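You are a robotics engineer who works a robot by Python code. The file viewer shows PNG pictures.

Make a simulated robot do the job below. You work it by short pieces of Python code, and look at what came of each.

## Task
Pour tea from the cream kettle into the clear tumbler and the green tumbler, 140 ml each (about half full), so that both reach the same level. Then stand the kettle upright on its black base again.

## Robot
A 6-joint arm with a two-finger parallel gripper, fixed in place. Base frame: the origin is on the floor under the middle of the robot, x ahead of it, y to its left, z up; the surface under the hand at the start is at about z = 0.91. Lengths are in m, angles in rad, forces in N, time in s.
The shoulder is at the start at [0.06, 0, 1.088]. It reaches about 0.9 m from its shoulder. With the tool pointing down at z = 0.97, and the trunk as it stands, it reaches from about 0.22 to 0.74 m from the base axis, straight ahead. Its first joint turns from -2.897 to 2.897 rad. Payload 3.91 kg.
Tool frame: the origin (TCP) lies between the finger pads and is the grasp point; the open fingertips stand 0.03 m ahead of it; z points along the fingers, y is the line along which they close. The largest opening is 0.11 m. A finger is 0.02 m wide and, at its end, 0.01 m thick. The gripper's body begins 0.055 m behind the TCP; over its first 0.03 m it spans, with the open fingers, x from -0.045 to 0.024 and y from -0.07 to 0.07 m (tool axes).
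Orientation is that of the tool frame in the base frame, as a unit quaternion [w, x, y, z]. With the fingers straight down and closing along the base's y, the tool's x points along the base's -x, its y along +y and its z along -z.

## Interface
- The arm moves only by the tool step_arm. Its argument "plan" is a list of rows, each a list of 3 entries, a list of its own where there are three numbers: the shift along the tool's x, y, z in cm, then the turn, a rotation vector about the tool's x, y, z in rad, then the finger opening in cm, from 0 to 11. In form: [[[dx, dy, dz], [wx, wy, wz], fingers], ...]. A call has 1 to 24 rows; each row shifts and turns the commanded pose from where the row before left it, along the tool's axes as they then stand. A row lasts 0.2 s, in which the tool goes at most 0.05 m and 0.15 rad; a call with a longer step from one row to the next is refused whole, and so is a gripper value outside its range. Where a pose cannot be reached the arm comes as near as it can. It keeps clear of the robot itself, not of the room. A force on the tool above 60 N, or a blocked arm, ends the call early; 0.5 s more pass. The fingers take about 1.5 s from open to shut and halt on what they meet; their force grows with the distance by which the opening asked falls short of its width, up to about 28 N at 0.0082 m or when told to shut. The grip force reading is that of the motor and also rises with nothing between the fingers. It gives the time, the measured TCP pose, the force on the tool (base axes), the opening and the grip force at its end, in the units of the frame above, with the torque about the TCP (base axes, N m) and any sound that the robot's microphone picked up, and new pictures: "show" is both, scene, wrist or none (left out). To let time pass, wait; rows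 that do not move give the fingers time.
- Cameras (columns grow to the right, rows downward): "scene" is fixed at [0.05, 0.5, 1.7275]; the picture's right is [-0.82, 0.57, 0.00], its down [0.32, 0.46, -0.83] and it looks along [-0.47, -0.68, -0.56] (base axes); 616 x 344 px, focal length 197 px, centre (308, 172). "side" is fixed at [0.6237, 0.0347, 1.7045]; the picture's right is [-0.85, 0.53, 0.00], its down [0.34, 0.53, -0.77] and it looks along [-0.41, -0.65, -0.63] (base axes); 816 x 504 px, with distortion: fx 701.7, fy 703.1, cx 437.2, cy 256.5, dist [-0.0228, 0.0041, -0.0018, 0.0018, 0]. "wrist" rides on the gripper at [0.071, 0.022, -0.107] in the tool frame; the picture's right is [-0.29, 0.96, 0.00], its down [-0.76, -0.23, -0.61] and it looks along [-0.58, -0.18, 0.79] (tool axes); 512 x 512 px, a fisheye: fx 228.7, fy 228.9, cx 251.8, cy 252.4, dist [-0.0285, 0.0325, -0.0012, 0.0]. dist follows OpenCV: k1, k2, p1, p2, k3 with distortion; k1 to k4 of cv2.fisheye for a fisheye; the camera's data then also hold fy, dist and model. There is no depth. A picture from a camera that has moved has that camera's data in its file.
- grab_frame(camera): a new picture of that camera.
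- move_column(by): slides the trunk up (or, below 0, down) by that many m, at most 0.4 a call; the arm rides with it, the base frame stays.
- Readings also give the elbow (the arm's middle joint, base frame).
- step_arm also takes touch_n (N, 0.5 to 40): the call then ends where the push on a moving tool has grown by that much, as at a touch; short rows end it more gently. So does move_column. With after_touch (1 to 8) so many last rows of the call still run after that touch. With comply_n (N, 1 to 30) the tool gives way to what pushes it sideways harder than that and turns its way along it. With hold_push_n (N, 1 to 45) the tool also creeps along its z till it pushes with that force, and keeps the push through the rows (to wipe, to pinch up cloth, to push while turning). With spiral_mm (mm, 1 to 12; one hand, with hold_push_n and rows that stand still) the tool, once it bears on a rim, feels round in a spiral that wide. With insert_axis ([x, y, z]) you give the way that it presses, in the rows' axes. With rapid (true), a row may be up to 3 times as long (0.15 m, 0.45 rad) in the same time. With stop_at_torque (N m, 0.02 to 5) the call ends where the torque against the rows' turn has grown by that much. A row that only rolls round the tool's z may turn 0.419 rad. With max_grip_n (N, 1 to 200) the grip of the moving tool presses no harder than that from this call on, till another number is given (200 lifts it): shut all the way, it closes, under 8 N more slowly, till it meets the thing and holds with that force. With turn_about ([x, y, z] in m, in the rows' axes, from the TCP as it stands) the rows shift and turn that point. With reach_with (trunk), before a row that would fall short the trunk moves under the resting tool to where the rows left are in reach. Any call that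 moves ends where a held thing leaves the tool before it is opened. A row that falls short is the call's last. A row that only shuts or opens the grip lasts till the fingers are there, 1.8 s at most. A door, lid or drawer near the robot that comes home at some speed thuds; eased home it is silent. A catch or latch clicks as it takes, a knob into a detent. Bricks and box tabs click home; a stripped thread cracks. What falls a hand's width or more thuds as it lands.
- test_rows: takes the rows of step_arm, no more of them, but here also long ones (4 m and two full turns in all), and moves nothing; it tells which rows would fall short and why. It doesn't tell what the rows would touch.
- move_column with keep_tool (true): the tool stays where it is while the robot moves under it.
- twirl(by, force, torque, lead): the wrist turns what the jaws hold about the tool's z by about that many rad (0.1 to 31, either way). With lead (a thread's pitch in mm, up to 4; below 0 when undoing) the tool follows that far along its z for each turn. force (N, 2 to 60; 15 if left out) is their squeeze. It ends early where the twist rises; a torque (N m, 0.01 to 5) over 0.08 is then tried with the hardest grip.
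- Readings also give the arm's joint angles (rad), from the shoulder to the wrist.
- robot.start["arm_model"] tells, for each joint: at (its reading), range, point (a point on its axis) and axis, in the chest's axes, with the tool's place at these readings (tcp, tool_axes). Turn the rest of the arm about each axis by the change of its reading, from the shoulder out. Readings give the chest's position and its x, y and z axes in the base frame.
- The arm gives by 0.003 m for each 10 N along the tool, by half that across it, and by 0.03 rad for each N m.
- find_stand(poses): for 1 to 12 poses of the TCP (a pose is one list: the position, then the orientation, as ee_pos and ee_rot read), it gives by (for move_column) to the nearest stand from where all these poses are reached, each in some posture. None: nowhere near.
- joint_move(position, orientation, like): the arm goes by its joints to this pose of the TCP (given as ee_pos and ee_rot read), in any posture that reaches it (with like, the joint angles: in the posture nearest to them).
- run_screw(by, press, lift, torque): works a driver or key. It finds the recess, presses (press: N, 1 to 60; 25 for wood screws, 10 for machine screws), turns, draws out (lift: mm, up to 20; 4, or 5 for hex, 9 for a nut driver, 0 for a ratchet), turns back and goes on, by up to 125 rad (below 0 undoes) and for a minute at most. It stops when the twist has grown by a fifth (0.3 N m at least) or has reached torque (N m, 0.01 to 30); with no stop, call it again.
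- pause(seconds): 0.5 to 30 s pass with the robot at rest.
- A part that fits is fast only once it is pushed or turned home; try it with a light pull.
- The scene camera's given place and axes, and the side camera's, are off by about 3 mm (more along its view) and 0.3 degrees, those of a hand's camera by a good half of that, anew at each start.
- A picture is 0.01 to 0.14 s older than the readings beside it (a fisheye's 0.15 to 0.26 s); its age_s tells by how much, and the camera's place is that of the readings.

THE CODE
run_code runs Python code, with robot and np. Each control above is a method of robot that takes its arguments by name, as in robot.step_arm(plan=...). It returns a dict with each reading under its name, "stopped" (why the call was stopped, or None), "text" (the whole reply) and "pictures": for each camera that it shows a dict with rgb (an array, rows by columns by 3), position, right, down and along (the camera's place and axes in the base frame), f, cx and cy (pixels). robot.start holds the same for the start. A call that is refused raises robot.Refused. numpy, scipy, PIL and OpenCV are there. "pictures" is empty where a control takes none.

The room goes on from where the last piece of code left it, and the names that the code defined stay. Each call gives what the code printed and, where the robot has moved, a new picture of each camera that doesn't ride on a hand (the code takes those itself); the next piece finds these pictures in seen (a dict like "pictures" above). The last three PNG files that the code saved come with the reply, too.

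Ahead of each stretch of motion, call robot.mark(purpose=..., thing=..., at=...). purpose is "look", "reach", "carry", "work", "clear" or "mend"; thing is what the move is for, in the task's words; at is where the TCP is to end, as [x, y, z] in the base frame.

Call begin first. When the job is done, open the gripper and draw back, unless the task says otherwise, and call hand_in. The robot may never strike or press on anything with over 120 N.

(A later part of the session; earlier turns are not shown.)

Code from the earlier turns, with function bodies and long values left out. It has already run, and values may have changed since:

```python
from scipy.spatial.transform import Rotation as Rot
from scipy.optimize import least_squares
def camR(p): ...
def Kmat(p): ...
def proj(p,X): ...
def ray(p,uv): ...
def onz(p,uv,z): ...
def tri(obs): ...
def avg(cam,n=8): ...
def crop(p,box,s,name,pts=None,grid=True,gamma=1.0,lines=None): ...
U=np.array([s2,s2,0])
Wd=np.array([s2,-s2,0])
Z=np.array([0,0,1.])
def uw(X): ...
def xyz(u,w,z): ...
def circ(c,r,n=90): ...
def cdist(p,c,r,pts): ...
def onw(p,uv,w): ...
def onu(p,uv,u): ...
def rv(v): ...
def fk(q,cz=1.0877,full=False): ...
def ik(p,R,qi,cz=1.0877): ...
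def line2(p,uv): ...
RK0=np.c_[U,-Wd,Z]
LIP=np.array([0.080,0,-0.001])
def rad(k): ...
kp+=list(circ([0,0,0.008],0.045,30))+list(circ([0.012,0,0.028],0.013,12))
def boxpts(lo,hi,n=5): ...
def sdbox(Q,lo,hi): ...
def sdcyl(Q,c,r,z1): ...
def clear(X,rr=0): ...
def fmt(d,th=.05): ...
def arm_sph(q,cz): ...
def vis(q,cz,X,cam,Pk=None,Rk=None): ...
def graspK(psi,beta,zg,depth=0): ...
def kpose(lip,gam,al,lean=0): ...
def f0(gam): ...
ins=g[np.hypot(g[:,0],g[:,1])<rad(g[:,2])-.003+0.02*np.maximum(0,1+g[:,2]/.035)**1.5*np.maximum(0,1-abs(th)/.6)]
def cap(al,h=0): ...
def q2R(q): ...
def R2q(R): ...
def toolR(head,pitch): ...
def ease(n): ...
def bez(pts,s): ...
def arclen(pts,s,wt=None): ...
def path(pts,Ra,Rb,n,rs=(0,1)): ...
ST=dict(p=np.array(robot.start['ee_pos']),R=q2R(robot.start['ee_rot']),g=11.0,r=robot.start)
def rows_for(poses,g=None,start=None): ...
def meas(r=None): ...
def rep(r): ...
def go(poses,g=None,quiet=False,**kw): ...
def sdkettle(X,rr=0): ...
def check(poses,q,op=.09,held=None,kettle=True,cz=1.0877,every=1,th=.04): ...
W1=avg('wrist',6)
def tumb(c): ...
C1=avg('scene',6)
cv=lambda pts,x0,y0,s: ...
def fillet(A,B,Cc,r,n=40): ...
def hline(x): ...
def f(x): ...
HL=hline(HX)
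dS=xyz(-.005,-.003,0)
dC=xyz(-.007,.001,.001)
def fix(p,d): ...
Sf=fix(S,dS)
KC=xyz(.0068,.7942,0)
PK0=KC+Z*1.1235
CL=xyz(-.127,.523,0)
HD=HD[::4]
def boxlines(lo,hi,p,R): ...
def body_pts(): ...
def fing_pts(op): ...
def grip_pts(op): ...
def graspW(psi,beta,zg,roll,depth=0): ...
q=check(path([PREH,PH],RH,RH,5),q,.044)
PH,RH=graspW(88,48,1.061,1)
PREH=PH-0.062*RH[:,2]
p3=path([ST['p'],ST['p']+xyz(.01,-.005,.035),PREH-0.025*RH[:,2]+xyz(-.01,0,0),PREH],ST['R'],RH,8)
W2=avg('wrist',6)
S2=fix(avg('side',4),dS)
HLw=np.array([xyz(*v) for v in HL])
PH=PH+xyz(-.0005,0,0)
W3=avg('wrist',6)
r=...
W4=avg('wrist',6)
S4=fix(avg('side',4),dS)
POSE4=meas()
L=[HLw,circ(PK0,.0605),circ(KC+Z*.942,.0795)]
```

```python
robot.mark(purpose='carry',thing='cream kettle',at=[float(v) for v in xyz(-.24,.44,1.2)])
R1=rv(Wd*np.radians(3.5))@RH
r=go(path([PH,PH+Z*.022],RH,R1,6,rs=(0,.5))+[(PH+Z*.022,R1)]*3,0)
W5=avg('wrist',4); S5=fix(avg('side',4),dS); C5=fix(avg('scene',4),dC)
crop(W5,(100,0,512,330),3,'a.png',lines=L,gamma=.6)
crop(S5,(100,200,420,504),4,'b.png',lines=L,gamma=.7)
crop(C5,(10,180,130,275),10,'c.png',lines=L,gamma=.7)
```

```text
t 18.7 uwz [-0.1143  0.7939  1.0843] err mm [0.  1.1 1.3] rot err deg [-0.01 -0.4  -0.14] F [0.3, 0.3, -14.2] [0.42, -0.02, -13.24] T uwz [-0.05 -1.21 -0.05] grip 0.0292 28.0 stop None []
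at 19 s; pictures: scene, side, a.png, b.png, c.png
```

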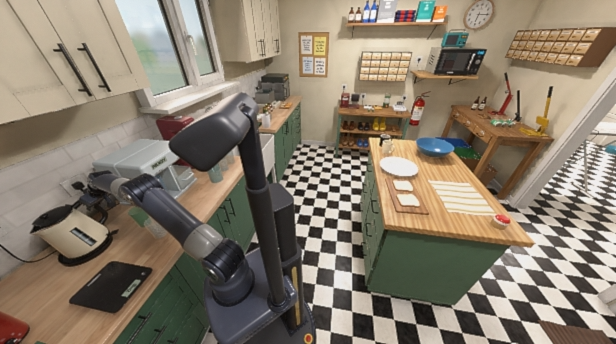

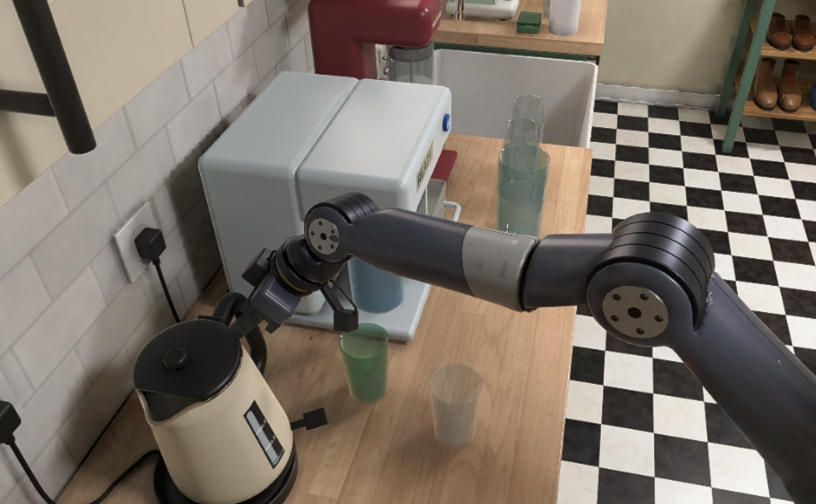

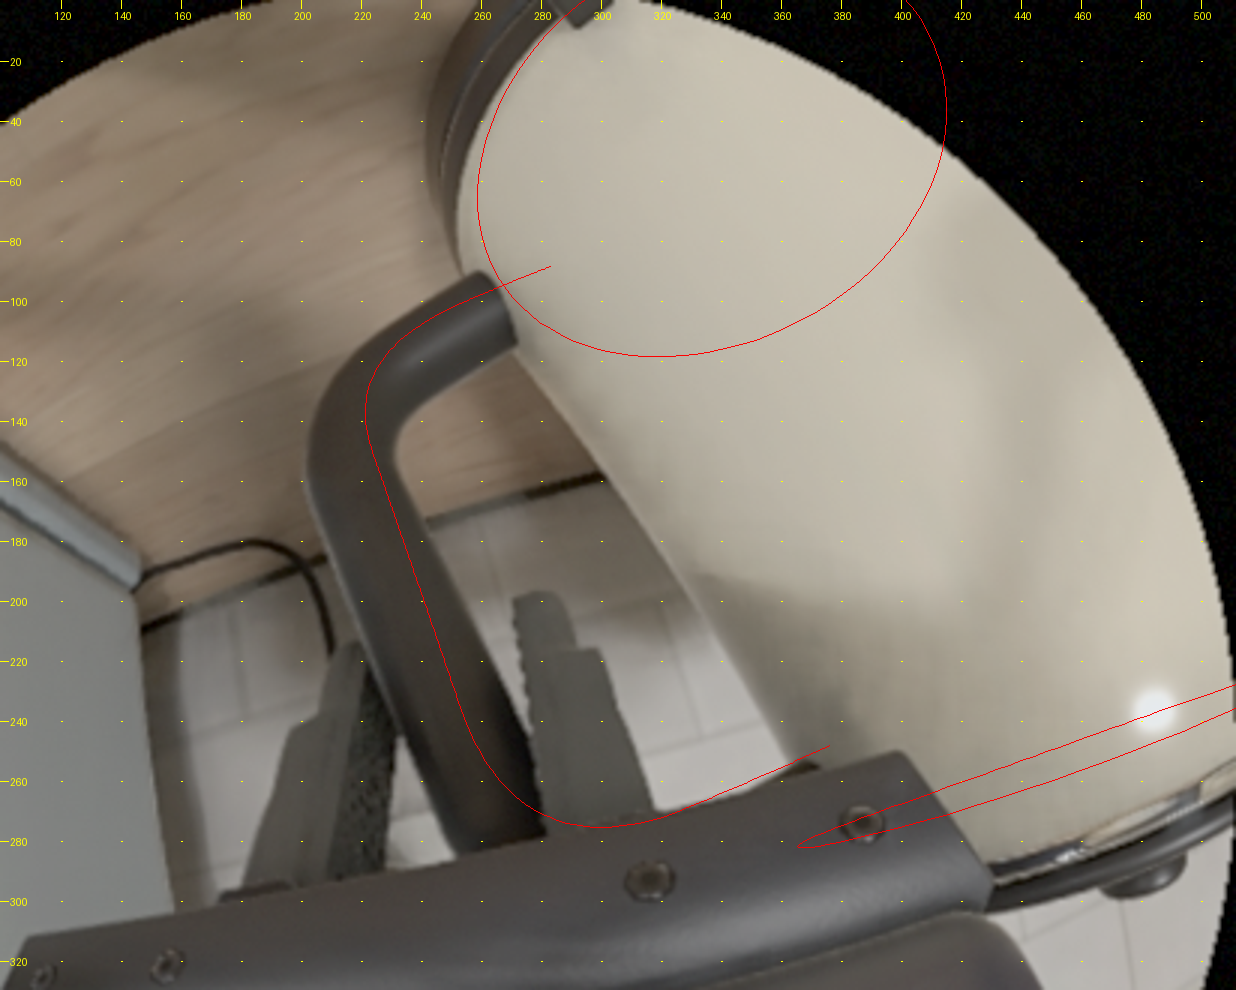

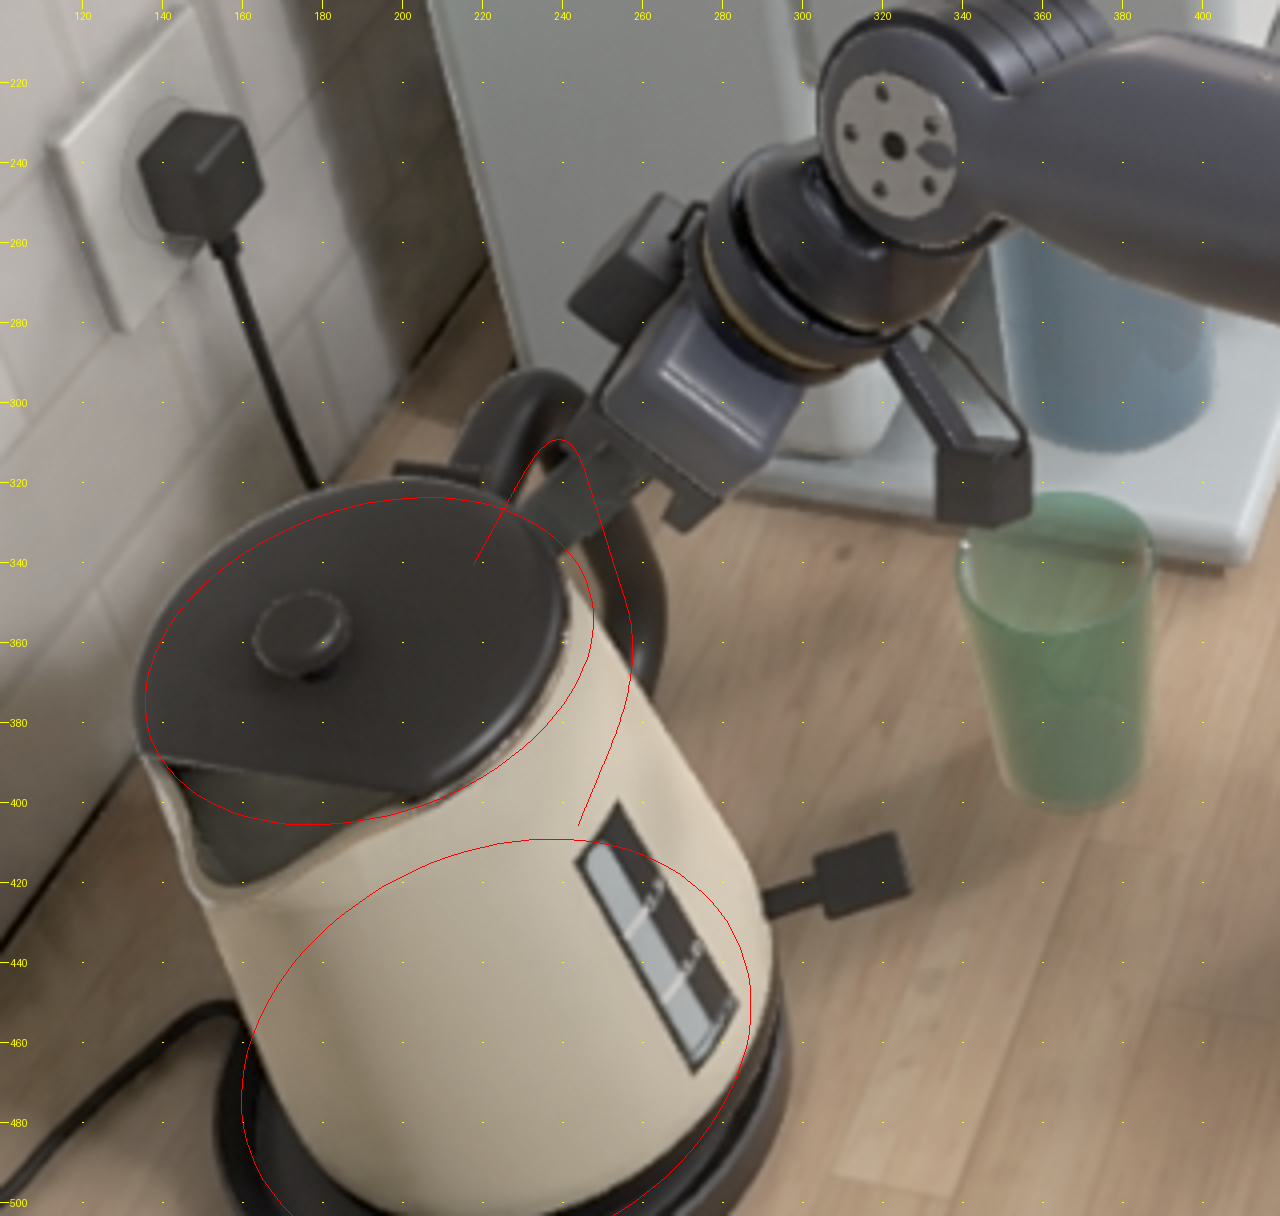

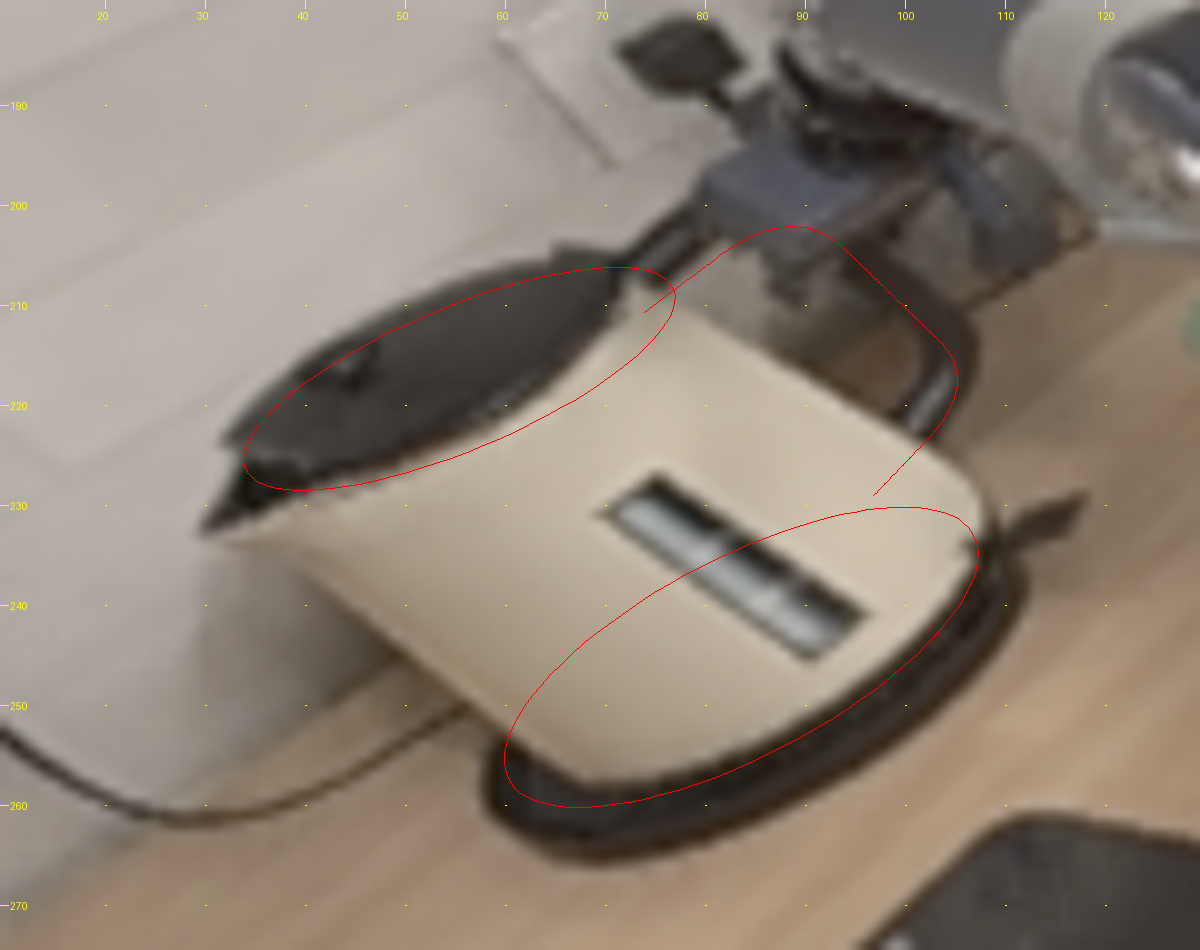

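```python
Cf=fix(C1,dC)
FO=dict(spout=[(Sf,(156.5,419)),(Cf,(31,231.2))],knob=[(Sf,(180.5,355.3)),(W2,(430.5,268))],
 wTL=[(Sf,(241.7,418.7)),(Cf,(70,232)),(W2,(448.2,142.8))],wTR=[(Sf,(253.3,404.5)),(Cf,(76.3,228.2)),(W2,(429.5,140.5))],
 wBL=[(Sf,(265,480)),(Cf,(87.6,249.2)),(W2,(388,38))],wBR=[(Sf,(277.5,462.5)),(Cf,(94,244.5)),(W2,(362.2,34.2))],
 lvO=[(Sf,(318.5,424)),(W2,(264.5,9.5)),(W1,(343,33))],lvI=[(Sf,(297,428.5)),(W2,(285,33.5))])
FK_={}
for k,o in FO.items():
    X,e=tri(o); FK_[k]=RK0.T@(X-PK0); print(k,FK_[k],e)
FK_['hL']=RK0.T@(onz(Sf,(204.5,320),1.128)-PK0); FK_['lidR']=RK0.T@(onz(Sf,(206,396),1.126)-PK0); FK_['lidL']=RK0.T@(onz(Sf,(138,383),1.126)-PK0)
FK_['lvO2']=RK0.T@(onz(Sf,(322,439),1.1235+FK_['lvO'][2])-PK0)
def angles(Rk):
    f,l,k=uw(Rk.T); gam=np.degrees(np.arctan2(l[1],l[0])); return dict(gam=round(gam,1),tilt=round(np.degrees(np.arctan2(-f[2],k[2])),1),lean=round(np.degrees(np.arcsin(l[2])),1))
def fitk(obs,Pk,Rk,wt=300):
    p,R=meas()
    def mk(x): return Pk+x[:3],rv(x[3:])@Rk
    def f(x):
        a,B=mk(x); t=B.T@(p-a)
        return np.r_[np.concatenate([proj(c,a+B@FK_[k])[0]-uv for c,k,uv in obs]),wt*(t[0]+0.1209-(t[2]+0.0655)*.081),wt*.4*t[1],x[3:]*2]
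    r=least_squares(f,np.zeros(6)); a,B=mk(r.x)
    print('res',r.fun.round(1)); print('kettle',uw(a),angles(B),'tcp in kettle',B.T@(p-a),'lip',uw(a+B@LIP),'rel rot',np.degrees(Rot.from_matrix((B.T@R)@(RK0.T@POSE4[1]).T).as_rotvec()).round(1))
    return a,B
def px(pt,x0,y0,s): return cv([pt],x0,y0,s)[0]
o=[(S5,k,px(v,100,200,4)) for k,v in dict(spout=(220,900),knob=(301,632),wTL=(574,861),wTR=(619,799),wBL=(695,1076),wBR=(740,1001),lvO=(893,831),lvI=(812,856),lvO2=(913,891),hL=(393,467)).items()]
o+=[(C5,k,px(v,10,180,10)) for k,v in dict(spout=(198,535),wTL=(595,514),wTR=(656,473),wBL=(812,663),wBR=(870,614)).items()]
Pk,Rk=fitk(o,PK0,RK0)
print(uw(Pk+Rk@[.075,0,-.195]),uw(Pk+Rk@[-.075,0,-.195]),uw(PK0+RK0@[.075,0,-.195]))
r=robot.pause(seconds=1); ST['r']=r; rep(r)
```

```text
spout [0.079  0.0021 0.0031] [array([ 0.4, -2. ]), array([-0.3,  0.6])]
knob [ 0.0121 -0.002   0.0237] [array([ 0., -0.]), array([-0.,  0.])]
wTL [ 0.0237  0.059  -0.0529] [array([-0.6,  0.2]), array([ 0.2, -0.2]), array([ 0.5, -0.5])]
wTR [ 0.003   0.0634 -0.0526] [array([-1. ,  0.6]), array([ 0.5, -0.3]), array([ 1. , -0.3])]
wBL [ 0.0288  0.0714 -0.1605] [array([-0.2, -0.1]), array([0.3, 0. ]), array([0.7, 0.7])]
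wBR [ 0.0031  0.0755 -0.16  ] [array([-1.3,  0.2]), array([ 0.8, -0.2]), array([1.7, 0.1])]
lvO [-0.0725  0.1012 -0.1715] [array([-0.5, -0.4]), array([ 1.7, -0.8]), array([-1.8,  0.2])]
lvI [-0.0604  0.0758 -0.1734] [array([-0.3, -0.2]), array([-0.1, -0.5])]
res [ 1.3 -1.2 -0.   0.4 -0.5  0.3 -1.3  0.5  0.1  0.4 -0.9  0.7  0.7 -0.7 -0.  -0.8  0.5  0.2 -0.   0.1 -0.7  0.5  0.3 -0.2  0.3 -0.4  0.1  0.2  0.5
 -0.2 -0.8  0.  -0.1  0.2  0.1]
kettle [0.0148 0.7929 1.1322] {'gam': np.float64(-91.4), 'tilt': np.float64(6.1), 'lean': np.float64(2.3)} tcp in kettle [-0.1233  0.0002 -0.0613] lip [0.0942 0.7906 1.1228] rel rot [ -2.8 -10.2  -1.5]
[0.0685 0.7835 0.9306] [-0.0806  0.7878  0.9464] [0.0818 0.7942 0.9285]
t 19.7 uwz [-0.1145  0.7939  1.0842] err mm [-0.1  1.1  1.2] rot err deg [-0.01 -0.4  -0.14] F [-0.6, 1.1, -14.2] [0.65, 0.01, -13.25] T uwz [-0.05 -1.21 -0.02] grip 0.0292 28.4 stop None []
at 20 s; pictures: scene, side
```

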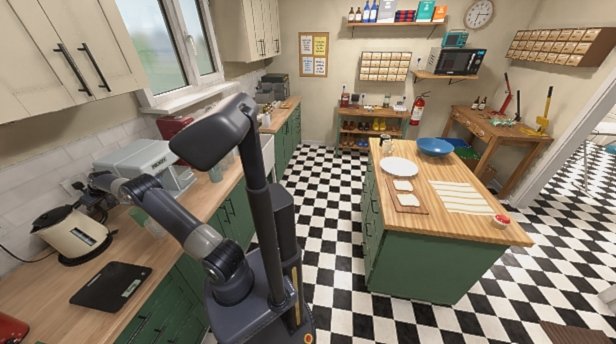

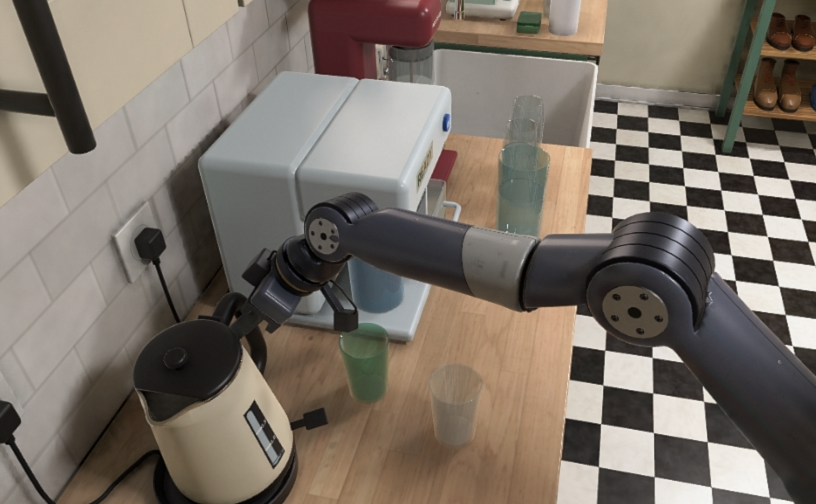

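```python
PIV=Pk+Rk@[.075,0,-.195]
def about(p,R,c,v): Q=rv(v); return c+Q@(p-c),Q@R
pm,Rm=meas(); REL=(Rm.T@(Pk-pm),Rm.T@Rk); REL5=REL; CMD5=(ST['p'].copy(),ST['R'].copy())
def kin(pose=None):
    p,R=pose or meas(); return p+R@REL[0],R@REL[1]
pp=[about(ST['p'],ST['R'],PIV,-Wd*np.radians(24)*s) for s in ease(10)]
check(pp,np.array(ST['r']['joint angles']),.03,kettle=False,every=3)
r=go(pp+[pp[-1]]*3,0)
def show(tag=None,box=None,s=3,wr=True):
    global Sn,Cn,Wn
    Sn=fix(avg('side',4),dS); Cn=fix(avg('scene',4),dC); Wn=avg('wrist',3)
    a,B=kin(); print(angles(B),'lip',uw(a+B@LIP))
    L=[X@B.T+a for X in (HD,circ([0,0,0],.0605),circ([0,0,-.1815],.0795))]; pts=np.array(list(FK_.values()))@B.T+a
    if box is None:
        uv=proj(Sn,np.concatenate(L+[pts])); box=(max(0,int(uv[:,0].min())-40),max(0,int(uv[:,1].min())-30),min(816,int(uv[:,0].max())+40),min(504,int(uv[:,1].max())+60))
    print('box',box,s); crop(Sn,box,s,'b.png',lines=L,pts=pts,gamma=.7)
    uv=proj(Cn,np.concatenate(L+[pts])); bc=(max(0,int(uv[:,0].min())-20),max(0,int(uv[:,1].min())-10),int(uv[:,0].max())+25,int(uv[:,1].max())+25); print('cbox',bc,8)
    crop(Cn,bc,8,'c.png',lines=L,pts=pts,gamma=.7)
    if wr: crop(Wn,(0,0,512,340),2,'a.png',lines=L,gamma=.6)
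show(s=4)
```

```text
0 [-0.113  0.793  1.085] [ 1.05  1.06  0.59  0.31  0.81 -0.42] dq 0.01 e 0.0000  | held 
3 [-0.09   0.793  1.108] [ 0.98  1.01  0.62  0.11  0.79 -0.32] dq 0.08 e 0.0000  | held 
6 [-0.055  0.793  1.134] [ 0.88  0.96  0.64 -0.17  0.79 -0.17] dq 0.09 e 0.0000  | held 
9 [-0.037  0.793  1.144] [ 0.83  0.95  0.64 -0.31  0.81 -0.1 ] dq 0.02 e 0.0000  | held 
t 22.4 uwz [-0.0366  0.7918  1.1441] err mm [-0.1 -1.  -0.1] rot err deg [0.   0.21 0.06] F [-0.4, -0.2, -14.5] [0.17, -0.04, -14.24] T uwz [-0.01 -0.98  0.01] grip 0.0282 28.0 stop None []
{'gam': np.float64(-90.5), 'tilt': np.float64(29.5), 'lean': np.float64(2.7)} lip [0.1702 0.7879 1.0967]
box (51, 290, 358, 504) 4
cbox (0, 195, 130, 284) 8
at 22 s; pictures: scene, side, b.png, c.png, a.png
```

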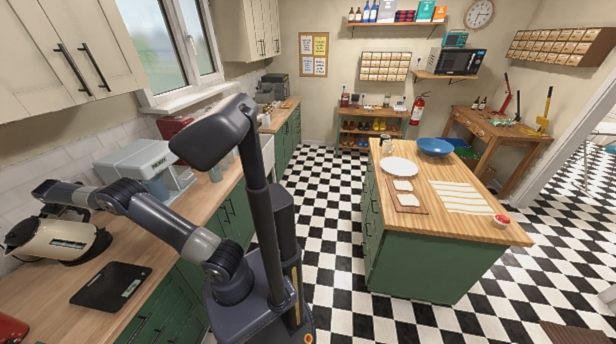

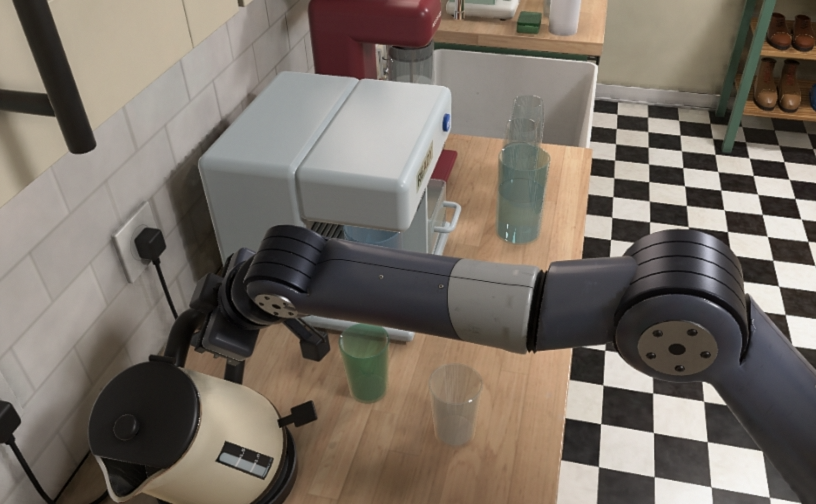

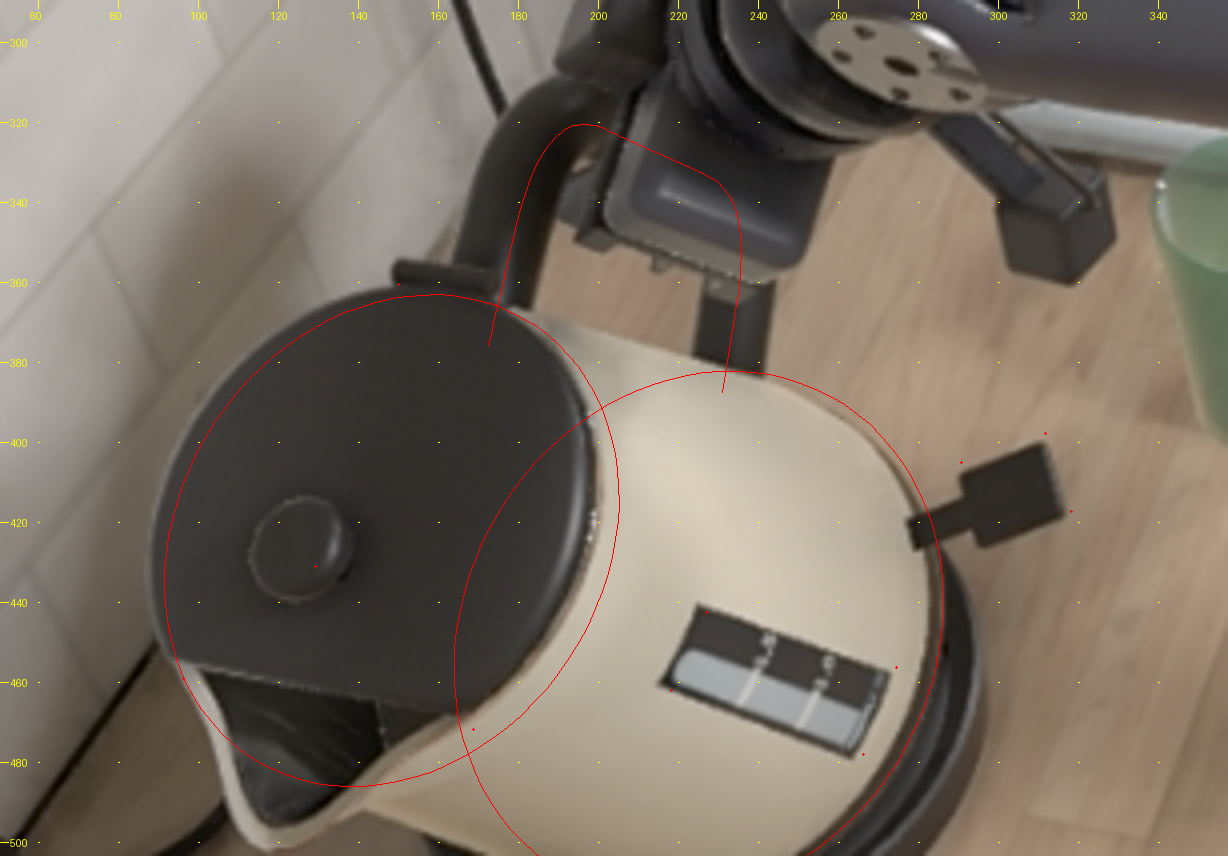

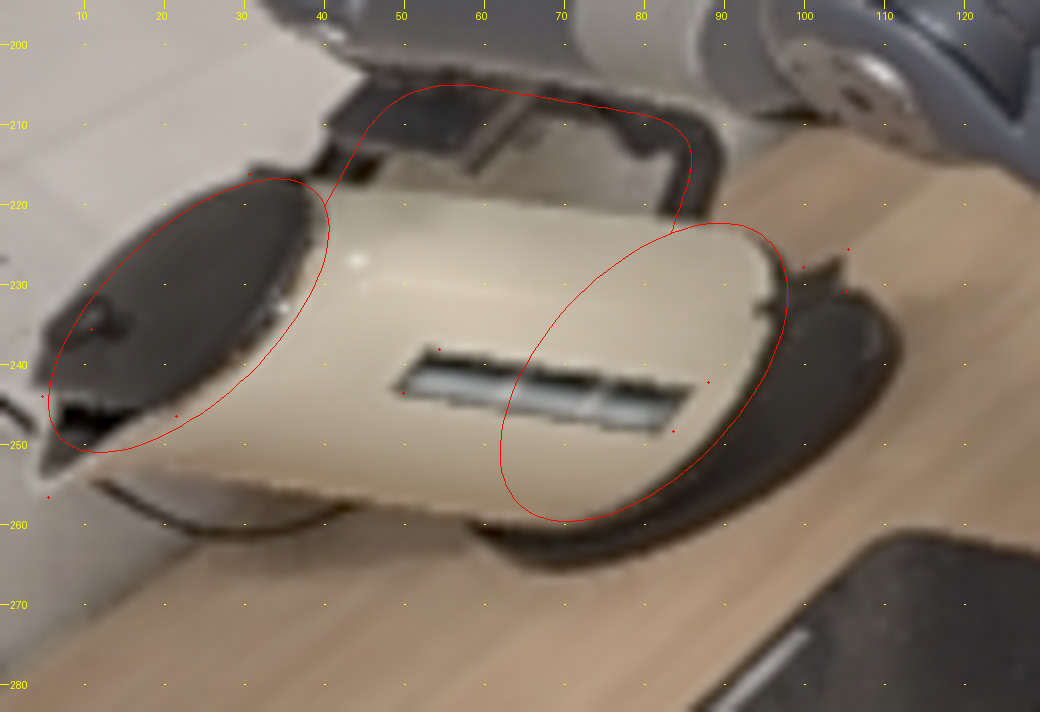

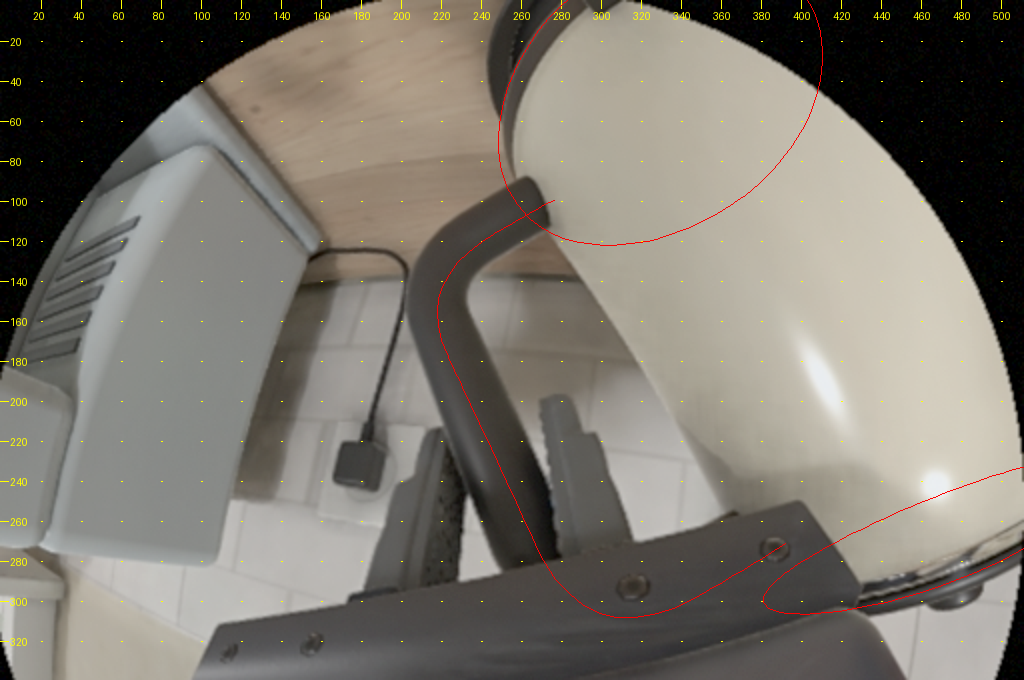

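```python
o=[(Sn,k,px(v,51,290,4)) for k,v in dict(spout=(262,847),knob=(298,549),wTL=(656,685),wTR=(698,602),wBL=(852,760),wBR=(891,673),lvO=(1044,441),lvI=(958,476),lvO2=(1065,517),hL=(392,268)).items()]
o+=[(Cn,k,px(v,0,195,8)) for k,v in dict(spout=(40,482),wTL=(393,389),wTR=(429,347),wBL=(662,433),wBR=(696,386)).items()]
Pk,Rk=fitk(o,*kin())
def setrel(Pk,Rk):
    global REL
    pm,Rm=meas(); REL=(Rm.T@(Pk-pm),Rm.T@Rk)
setrel(Pk,Rk); print(uw(Pk+Rk@[.075,0,-.195]))
CMD6=(ST['p'].copy(),ST['R'].copy())
Rb=rv(-Wd*np.radians(5))@ST['R']
pp=path([ST['p'],ST['p']+xyz(.012,0,.035),ST['p']+xyz(.015,-.03,.06)],ST['R'],Rb,8)
check(pp,np.array(ST['r']['joint angles']),.03,kettle=False,every=3)
r=go(pp+[pp[-1]]*3,0)
show(s=4,box=(60,200,420,504))
```

```text
res [ 1.7 -0.6  0.2 -0.6 -0.4 -0.3 -1.5  0.9  0.2  0.1 -0.8  0.1 -0.1  0.2  0.3 -1.5  0.7  0.8 -0.2  0.6 -0.8  0.6 -0.3  0.2 -0.1 -0.1 -0.   0.3  0.3
 -0.1 -0.5  0.2  0.1 -0.  -0. ]
kettle [0.0988 0.795  1.1391] {'gam': np.float64(-89.2), 'tilt': np.float64(28.0), 'lean': np.float64(3.5)} tcp in kettle [-0.1219  0.0016 -0.0592] lip [0.169  0.7936 1.1007] rel rot [-4.1 -8.7 -0.5]
[0.0737 0.782  0.9321]
0 [-0.036  0.793  1.147] [ 0.83  0.95  0.63 -0.31  0.81 -0.1 ] dq 0.02 e 0.0000  | held 
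3 [-0.027  0.785  1.177] [ 0.8   0.91  0.62 -0.36  0.87 -0.09] dq 0.02 e 0.0000  | held 
6 [-0.022  0.765  1.202] [ 0.79  0.83  0.69 -0.41  0.88 -0.07] dq 0.02 e 0.0000  | held 
7 [-0.022  0.763  1.204] [ 0.79  0.82  0.7  -0.41  0.88 -0.07] dq 0.01 e 0.0000  | held 
t 24.7 uwz [-0.0208  0.7631  1.2048] err mm [0.8 0.3 0.6] rot err deg [ 0.16 -0.08  0.05] F [-0.3, 0.4, -14.5] [-0.04, 0.12, -14.65] T uwz [ 0.06 -0.91 -0.04] grip 0.0268 27.8 stop None []
{'gam': np.float64(-88.9), 'tilt': np.float64(33.3), 'lean': np.float64(3.6)} lip [0.18   0.7648 1.1426]
box (60, 200, 420, 504) 4
cbox (0, 187, 125, 278) 8
at 25 s; pictures: scene, side, b.png, c.png, a.png
```

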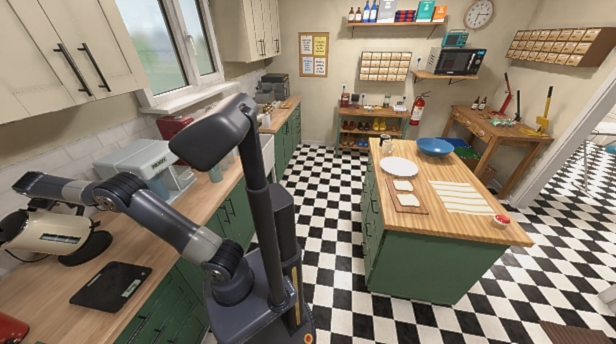

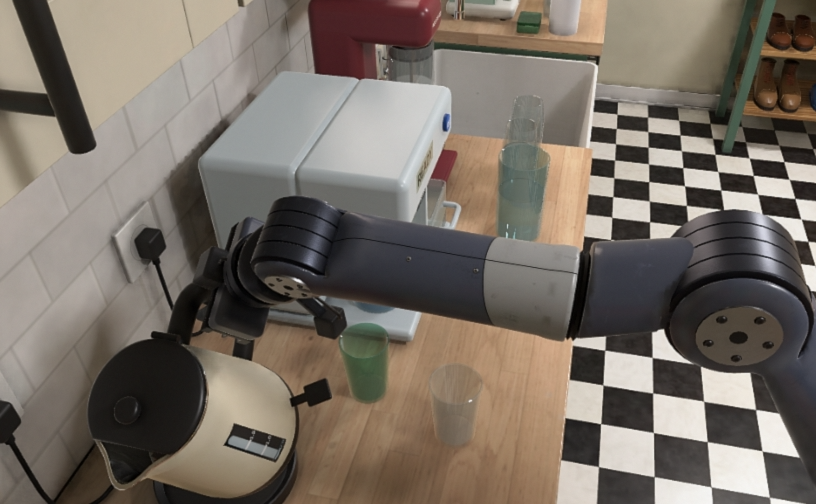

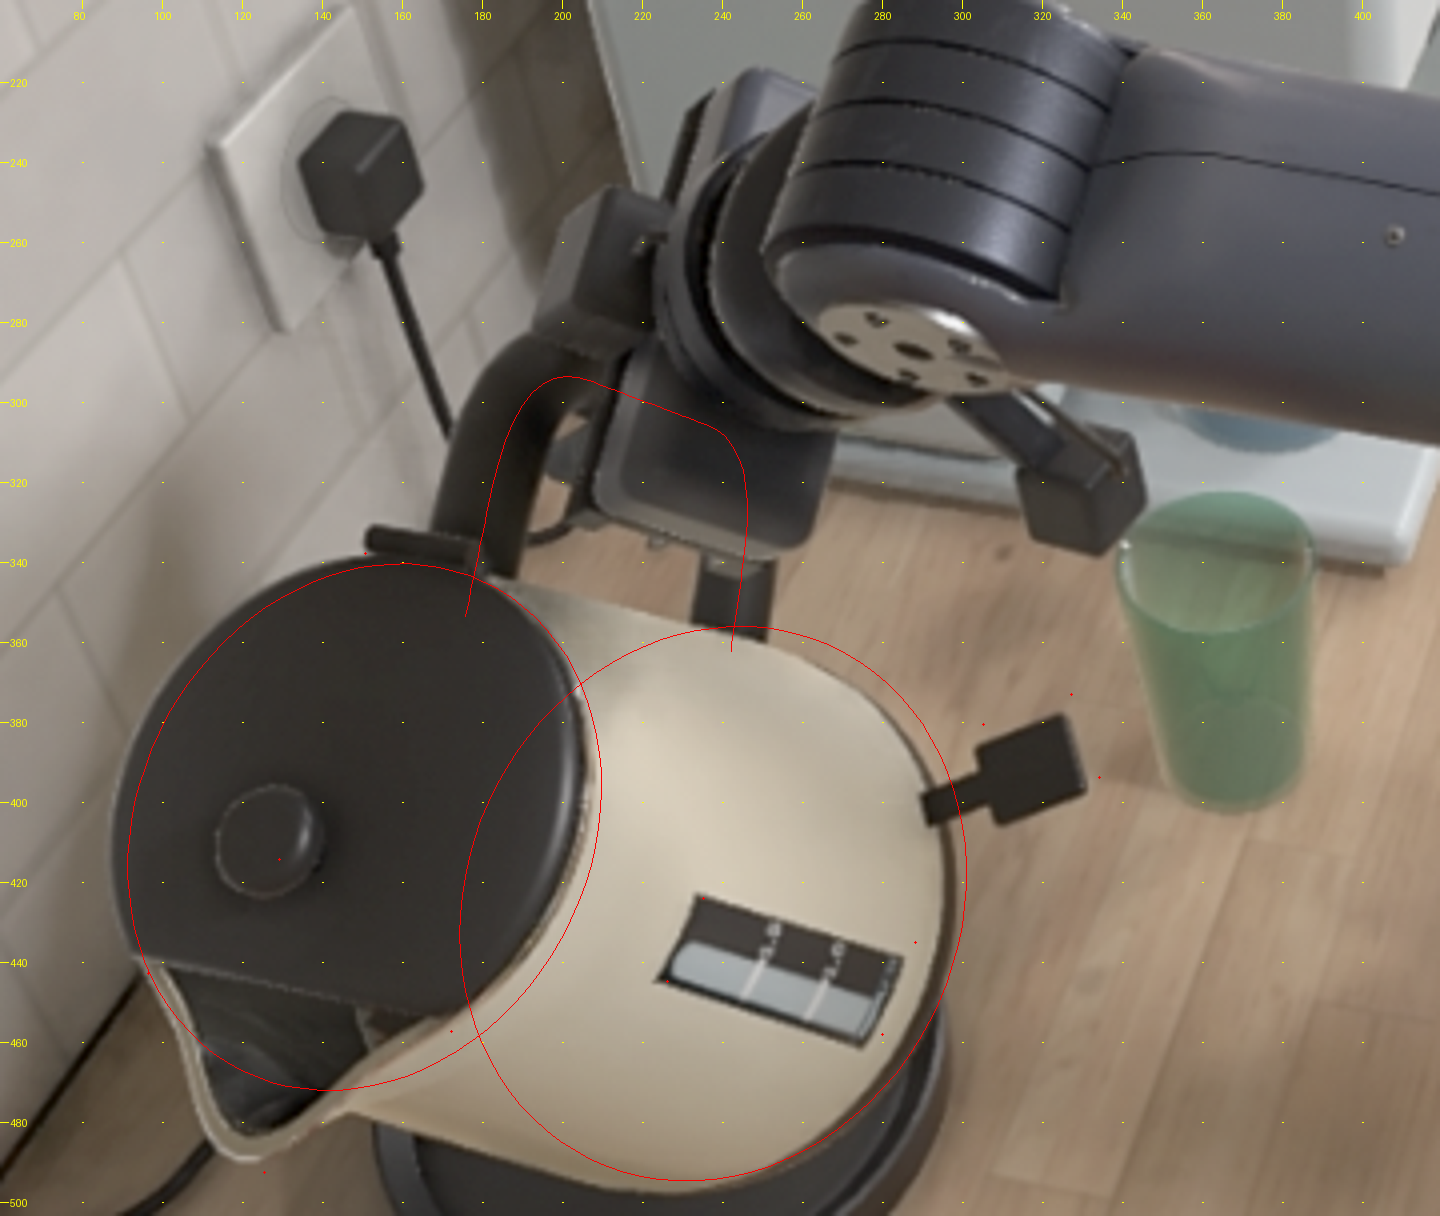

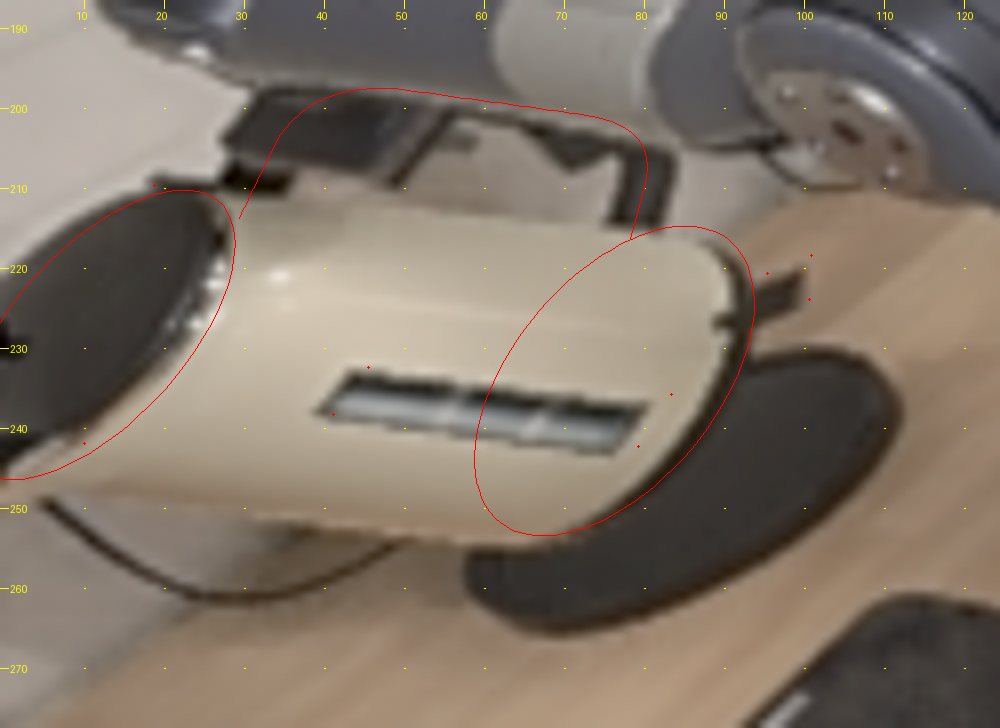

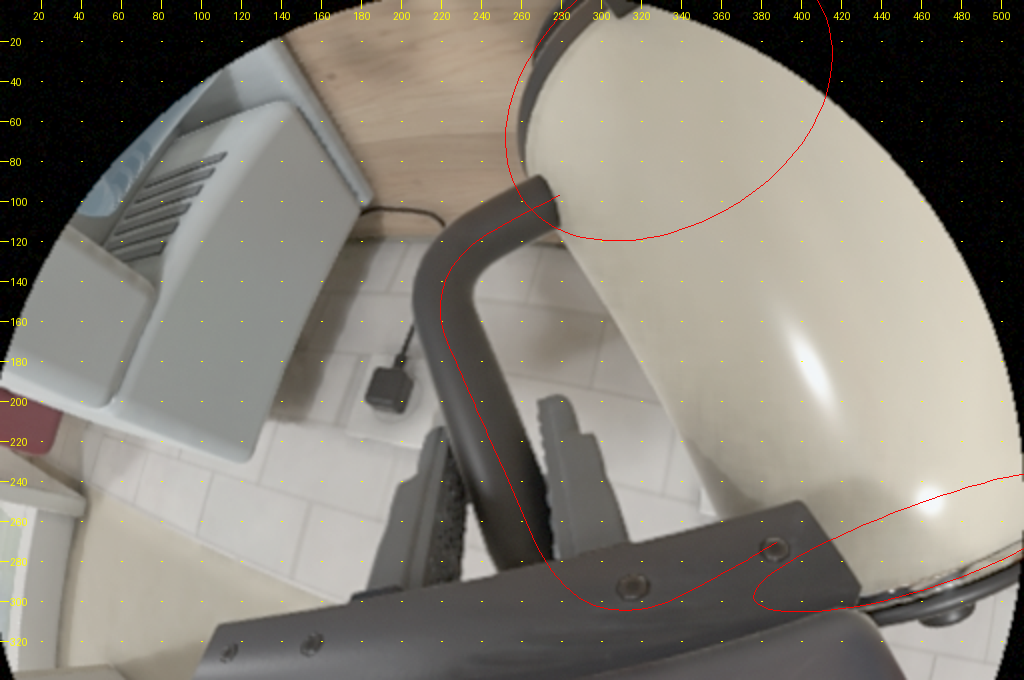

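```python
o=[(Sn,k,px(v,60,200,4)) for k,v in dict(spout=(240,1157),knob=(268,841),wTL=(653,981),wTR=(697,893),wBL=(863,1050),wBR=(905,957),lvO=(1065,712),lvI=(974,747),lvO2=(1089,792),hL=(366,537)).items()]
o+=[(Cn,k,px(v,0,187,8)) for k,v in dict(wTL=(313,413),wTR=(351,369),wBL=(614,457),wBR=(653,403)).items()]
Pk,Rk=fitk(o,*kin()); setrel(Pk,Rk)
def teavol(cam,uv,Pk,Rk):
    d=Rk.T@ray(cam,uv); o=Rk.T@(cam['position']-Pk); t0=-o[2]/d[2]
    for t in np.arange(t0+.003,t0+.3,.0005):
        X=o+t*d; th=abs(np.arctan2(X[1],X[0]))
        if np.hypot(X[0],X[1])>rad(X[2])-.003+0.02*max(0,1+X[2]/.035)**1.5*max(0,1-th/.6) or X[2]<-.184: break
    up=Rk.T@Z; return X,((ins-X)@up<0).sum()*.008
for v in [(357,1012),(362,1035),(367,1055)]: print(teavol(Sn,px(v,60,200,4),Pk,Rk))
crop(Sn,(85,425,185,500),10,'a.png',gamma=.5)
tk=Rk.T@(meas()[0]-Pk); up=Rk.T@Z; hs=ins@up; od=np.argsort(hs)
for V in (400,600,800,1000):
    c=ins[od[:int(V/.008)]].mean(0); mt=14.6/9.81-V/1000
    lev=(Rk@(c-tk))@U; print(V,'tare',round(mt,2),'tea lever',round(lev,4),'needed tare lever',round((0.91/9.81-lev*V/1000)/mt,4), 'shell lever',((Rk@(np.array([-.008,0,-.115])-tk))@U).round(4))
```

```text
res [ 0.5  0.1  0.2 -0.6  0.4 -0.4 -0.9  0.7  0.6  0.  -0.9  0.3 -0.1  0.1  0.2 -1.4  0.4  1.  -0.3  0.2 -0.1  0.  -0.  -0.3  0.1 -0.3 -0.2 -0.  -0.4
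  0.1  0.  -0.1 -0. ]
kettle [0.1145 0.7663 1.194 ] {'gam': np.float64(-88.6), 'tilt': np.float64(30.8), 'lean': np.float64(3.0)} tcp in kettle [-0.1218  0.0005 -0.06  ] lip [0.1827 0.7657 1.1522] rel rot [-3.7 -6.2  0.1]
(array([ 0.0453, -0.0531, -0.1129]), np.float64(718.552))
(array([ 0.0507, -0.0474, -0.1094]), np.float64(730.568))
(array([ 0.0552, -0.041 , -0.104 ]), np.float64(780.832))
400 tare 1.09 tea lever 0.0766 needed tare lever 0.0571 shell lever 0.0697
600 tare 0.89 tea lever 0.0719 needed tare lever 0.0559 shell lever 0.0697
800 tare 0.69 tea lever 0.0686 needed tare lever 0.055 shell lever 0.0697
1000 tare 0.49 tea lever 0.0674 needed tare lever 0.052 shell lever 0.0697
at 25 s; pictures: a.png
```

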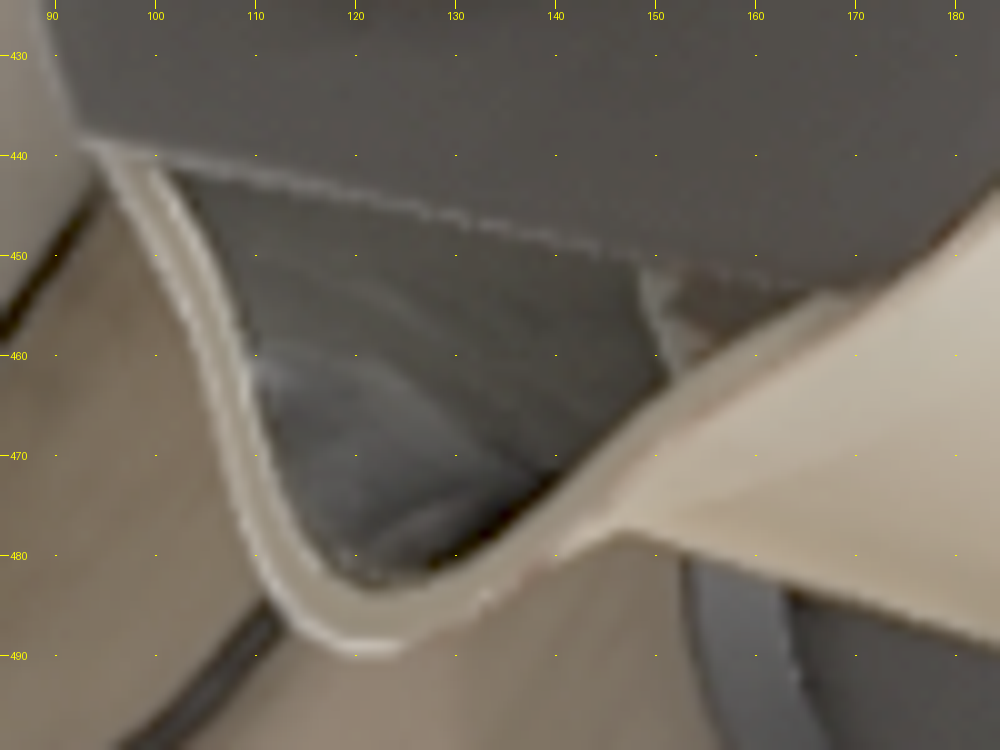

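```python
LIP=np.array([0.0795,0,0.001])
LEV=np.array([FK_['lvO'],FK_['lvO2'],FK_['lvI'],(FK_['lvO']+FK_['lvO2'])/2])
KP=np.r_[np.array(kp),LEV]
def tool_for(Pk,Rk): R=Rk@REL[1].T; return Pk-R@REL[0],R
def kpose(lip,gam,al,lean=0):
    # lean: about the level pouring direction, + raises the kettle's left side
    R=rv(Z*np.radians(-45-gam))@rv(np.array([1,0,0])*np.radians(lean))@rv(np.array([0,1,0])*np.radians(al))
    return lip-R@LIP,R
def kstate(pose):
    a,B=kin(pose); l=B[:,1]; lu=uw(l); gam=np.degrees(np.arctan2(lu[1],lu[0])); lean=np.degrees(np.arcsin(l[2]))
    M=kpose(a,gam,0,lean)[1].T@B
    return np.r_[uw(a+B@LIP),gam,np.degrees(np.arctan2(M[0,2],M[0,0])),lean]
def tp(s): return tool_for(*kpose(xyz(*s[:3]),*s[3:]))
def cmd(): return kstate((ST['p'],ST['R']))
def kpath(ctrl,n): return [tp(s) for s in arclen(ctrl,ease(n),[1,1,1,.002,.003,.002])]
def heldpts(): return KP@REL[1].T+REL[0]
def qnow(): return np.array(ST['r']['joint angles'])
s0=cmd(); print(s0)
lipc=uw(CL-0.02*f0(-40))
ctrl=[s0,[.15,.72,1.21,-83,36,2],[.0,.59,1.225,-62,42,1],[lipc[0]-.015,lipc[1]-.02,1.19,-43,48,0],[lipc[0]-.005,lipc[1]-.005,1.12,-40,52,0],[lipc[0],lipc[1],1.07,-40,55,0]]
pp=kpath(ctrl,24)
check(pp,qnow(),.03,heldpts(),kettle=False,th=.06)
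```

```text
[  0.1826   0.7659   1.1539 -88.5903  30.6977   2.8137]
0 [-0.023  0.761  1.207] [ 0.79  0.81  0.71 -0.42  0.88 -0.07] dq 0.00 e 0.0000  | held base:50
1 [-0.025  0.754  1.214] [ 0.79  0.79  0.73 -0.44  0.89 -0.06] dq 0.02 e 0.0000  | held base:56
2 [-0.031  0.743  1.225] [ 0.79  0.76  0.76 -0.46  0.89 -0.04] dq 0.04 e 0.0000  | held 
3 [-0.038  0.727  1.237] [ 0.79  0.71  0.81 -0.49  0.9  -0.02] dq 0.05 e 0.0000  | held 
4 [-0.049  0.707  1.251] [ 0.8   0.65  0.87 -0.53  0.91  0.01] dq 0.06 e 0.0000  | held 
5 [-0.062  0.684  1.264] [ 0.81  0.59  0.93 -0.57  0.92  0.04] dq 0.07 e 0.0000  | held 
6 [-0.077  0.657  1.275] [ 0.83  0.52  1.   -0.61  0.94  0.07] dq 0.07 e 0.0000  | held 
7 [-0.095  0.628  1.285] [ 0.85  0.45  1.08 -0.66  0.95  0.11] dq 0.07 e 0.0000  | held 
8 [-0.113  0.598  1.292] [ 0.87  0.39  1.15 -0.7   0.96  0.14] dq 0.07 e 0.0000  | held 
9 [-0.133  0.567  1.298] [ 0.9   0.32  1.22 -0.73  0.98  0.17] dq 0.07 e 0.0000  | held 
10 [-0.153  0.536  1.302] [ 0.94  0.26  1.29 -0.77  0.99  0.19] dq 0.07 e 0.0000  | held cl:53
11 [-0.173  0.505  1.304] [ 0.98  0.21  1.35 -0.8   1.    0.22] dq 0.06 e 0.0000  | held cl:53
12 [-0.192  0.475  1.306] [ 1.02  0.16  1.4  -0.83  1.01  0.24] dq 0.05 e 0.0000  | held cl:53
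13 [-0.211  0.447  1.305] [ 1.07  0.13  1.45 -0.85  1.02  0.25] dq 0.05 e 0.0000  | held cl:58
14 [-0.228  0.421  1.302] [ 1.11  0.1   1.5  -0.89  1.02  0.27] dq 0.05 e 0.0000  | held 
15 [-0.244  0.398  1.296] [ 1.15  0.08  1.54 -0.92  1.02  0.31] dq 0.04 e 0.0000  | held 
16 [-0.256  0.38   1.286] [ 1.18  0.08  1.58 -0.97  1.02  0.36] dq 0.05 e 0.0000  | held 
17 [-0.26   0.371  1.269] [ 1.18  0.09  1.63 -1.04  1.04  0.44] dq 0.08 e 0.0000  | held 
18 [-0.258  0.37   1.25 ] [ 1.16  0.12  1.67 -1.09  1.05  0.52] dq 0.08 e 0.0000  | held 
19 [-0.254  0.373  1.233] [ 1.14  0.14  1.7  -1.14  1.06  0.59] dq 0.07 e 0.0000  | held 
20 [-0.25   0.376  1.219] [ 1.12  0.17  1.72 -1.17  1.07  0.64] dq 0.05 e 0.0000  | held 
21 [-0.248  0.378  1.209] [ 1.11  0.19  1.74 -1.19  1.08  0.68] dq 0.04 e 0.0000  | held cl:59 top:55
22 [-0.246  0.38   1.202] [ 1.1   0.2   1.75 -1.21  1.08  0.7 ] dq 0.02 e 0.0000  | held cl:53 top:48
23 [-0.246  0.381  1.2  ] [ 1.1   0.21  1.75 -1.21  1.08  0.71] dq 0.01 e 0.0000  | held cl:51 top:46
at 25 s; pictures: none, as the robot has not moved
```

```python
robot.mark(purpose='carry',thing='cream kettle',at=[float(v) for v in pp[-1][0]])
r=go(pp,0)
show(s=3,box=(320,130,760,480))
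```

```text
t 30.1 uwz [-0.2435  0.3797  1.2035] err mm [ 2.3 -0.9  3.6] rot err deg [0.28 0.61 0.04] F [0.0, 0.5, -14.5] None T uwz [ 0.35 -0.11  0.  ] grip 0.023 27.9 stop None []
{'gam': np.float64(-40.0), 'tilt': np.float64(54.8), 'lean': np.float64(0.6)} lip [-0.1361  0.506   1.0741]
box (320, 130, 760, 480) 3
cbox (130, 165, 231, 242) 8
at 30 s; pictures: scene, side, b.png, c.png, a.png
```

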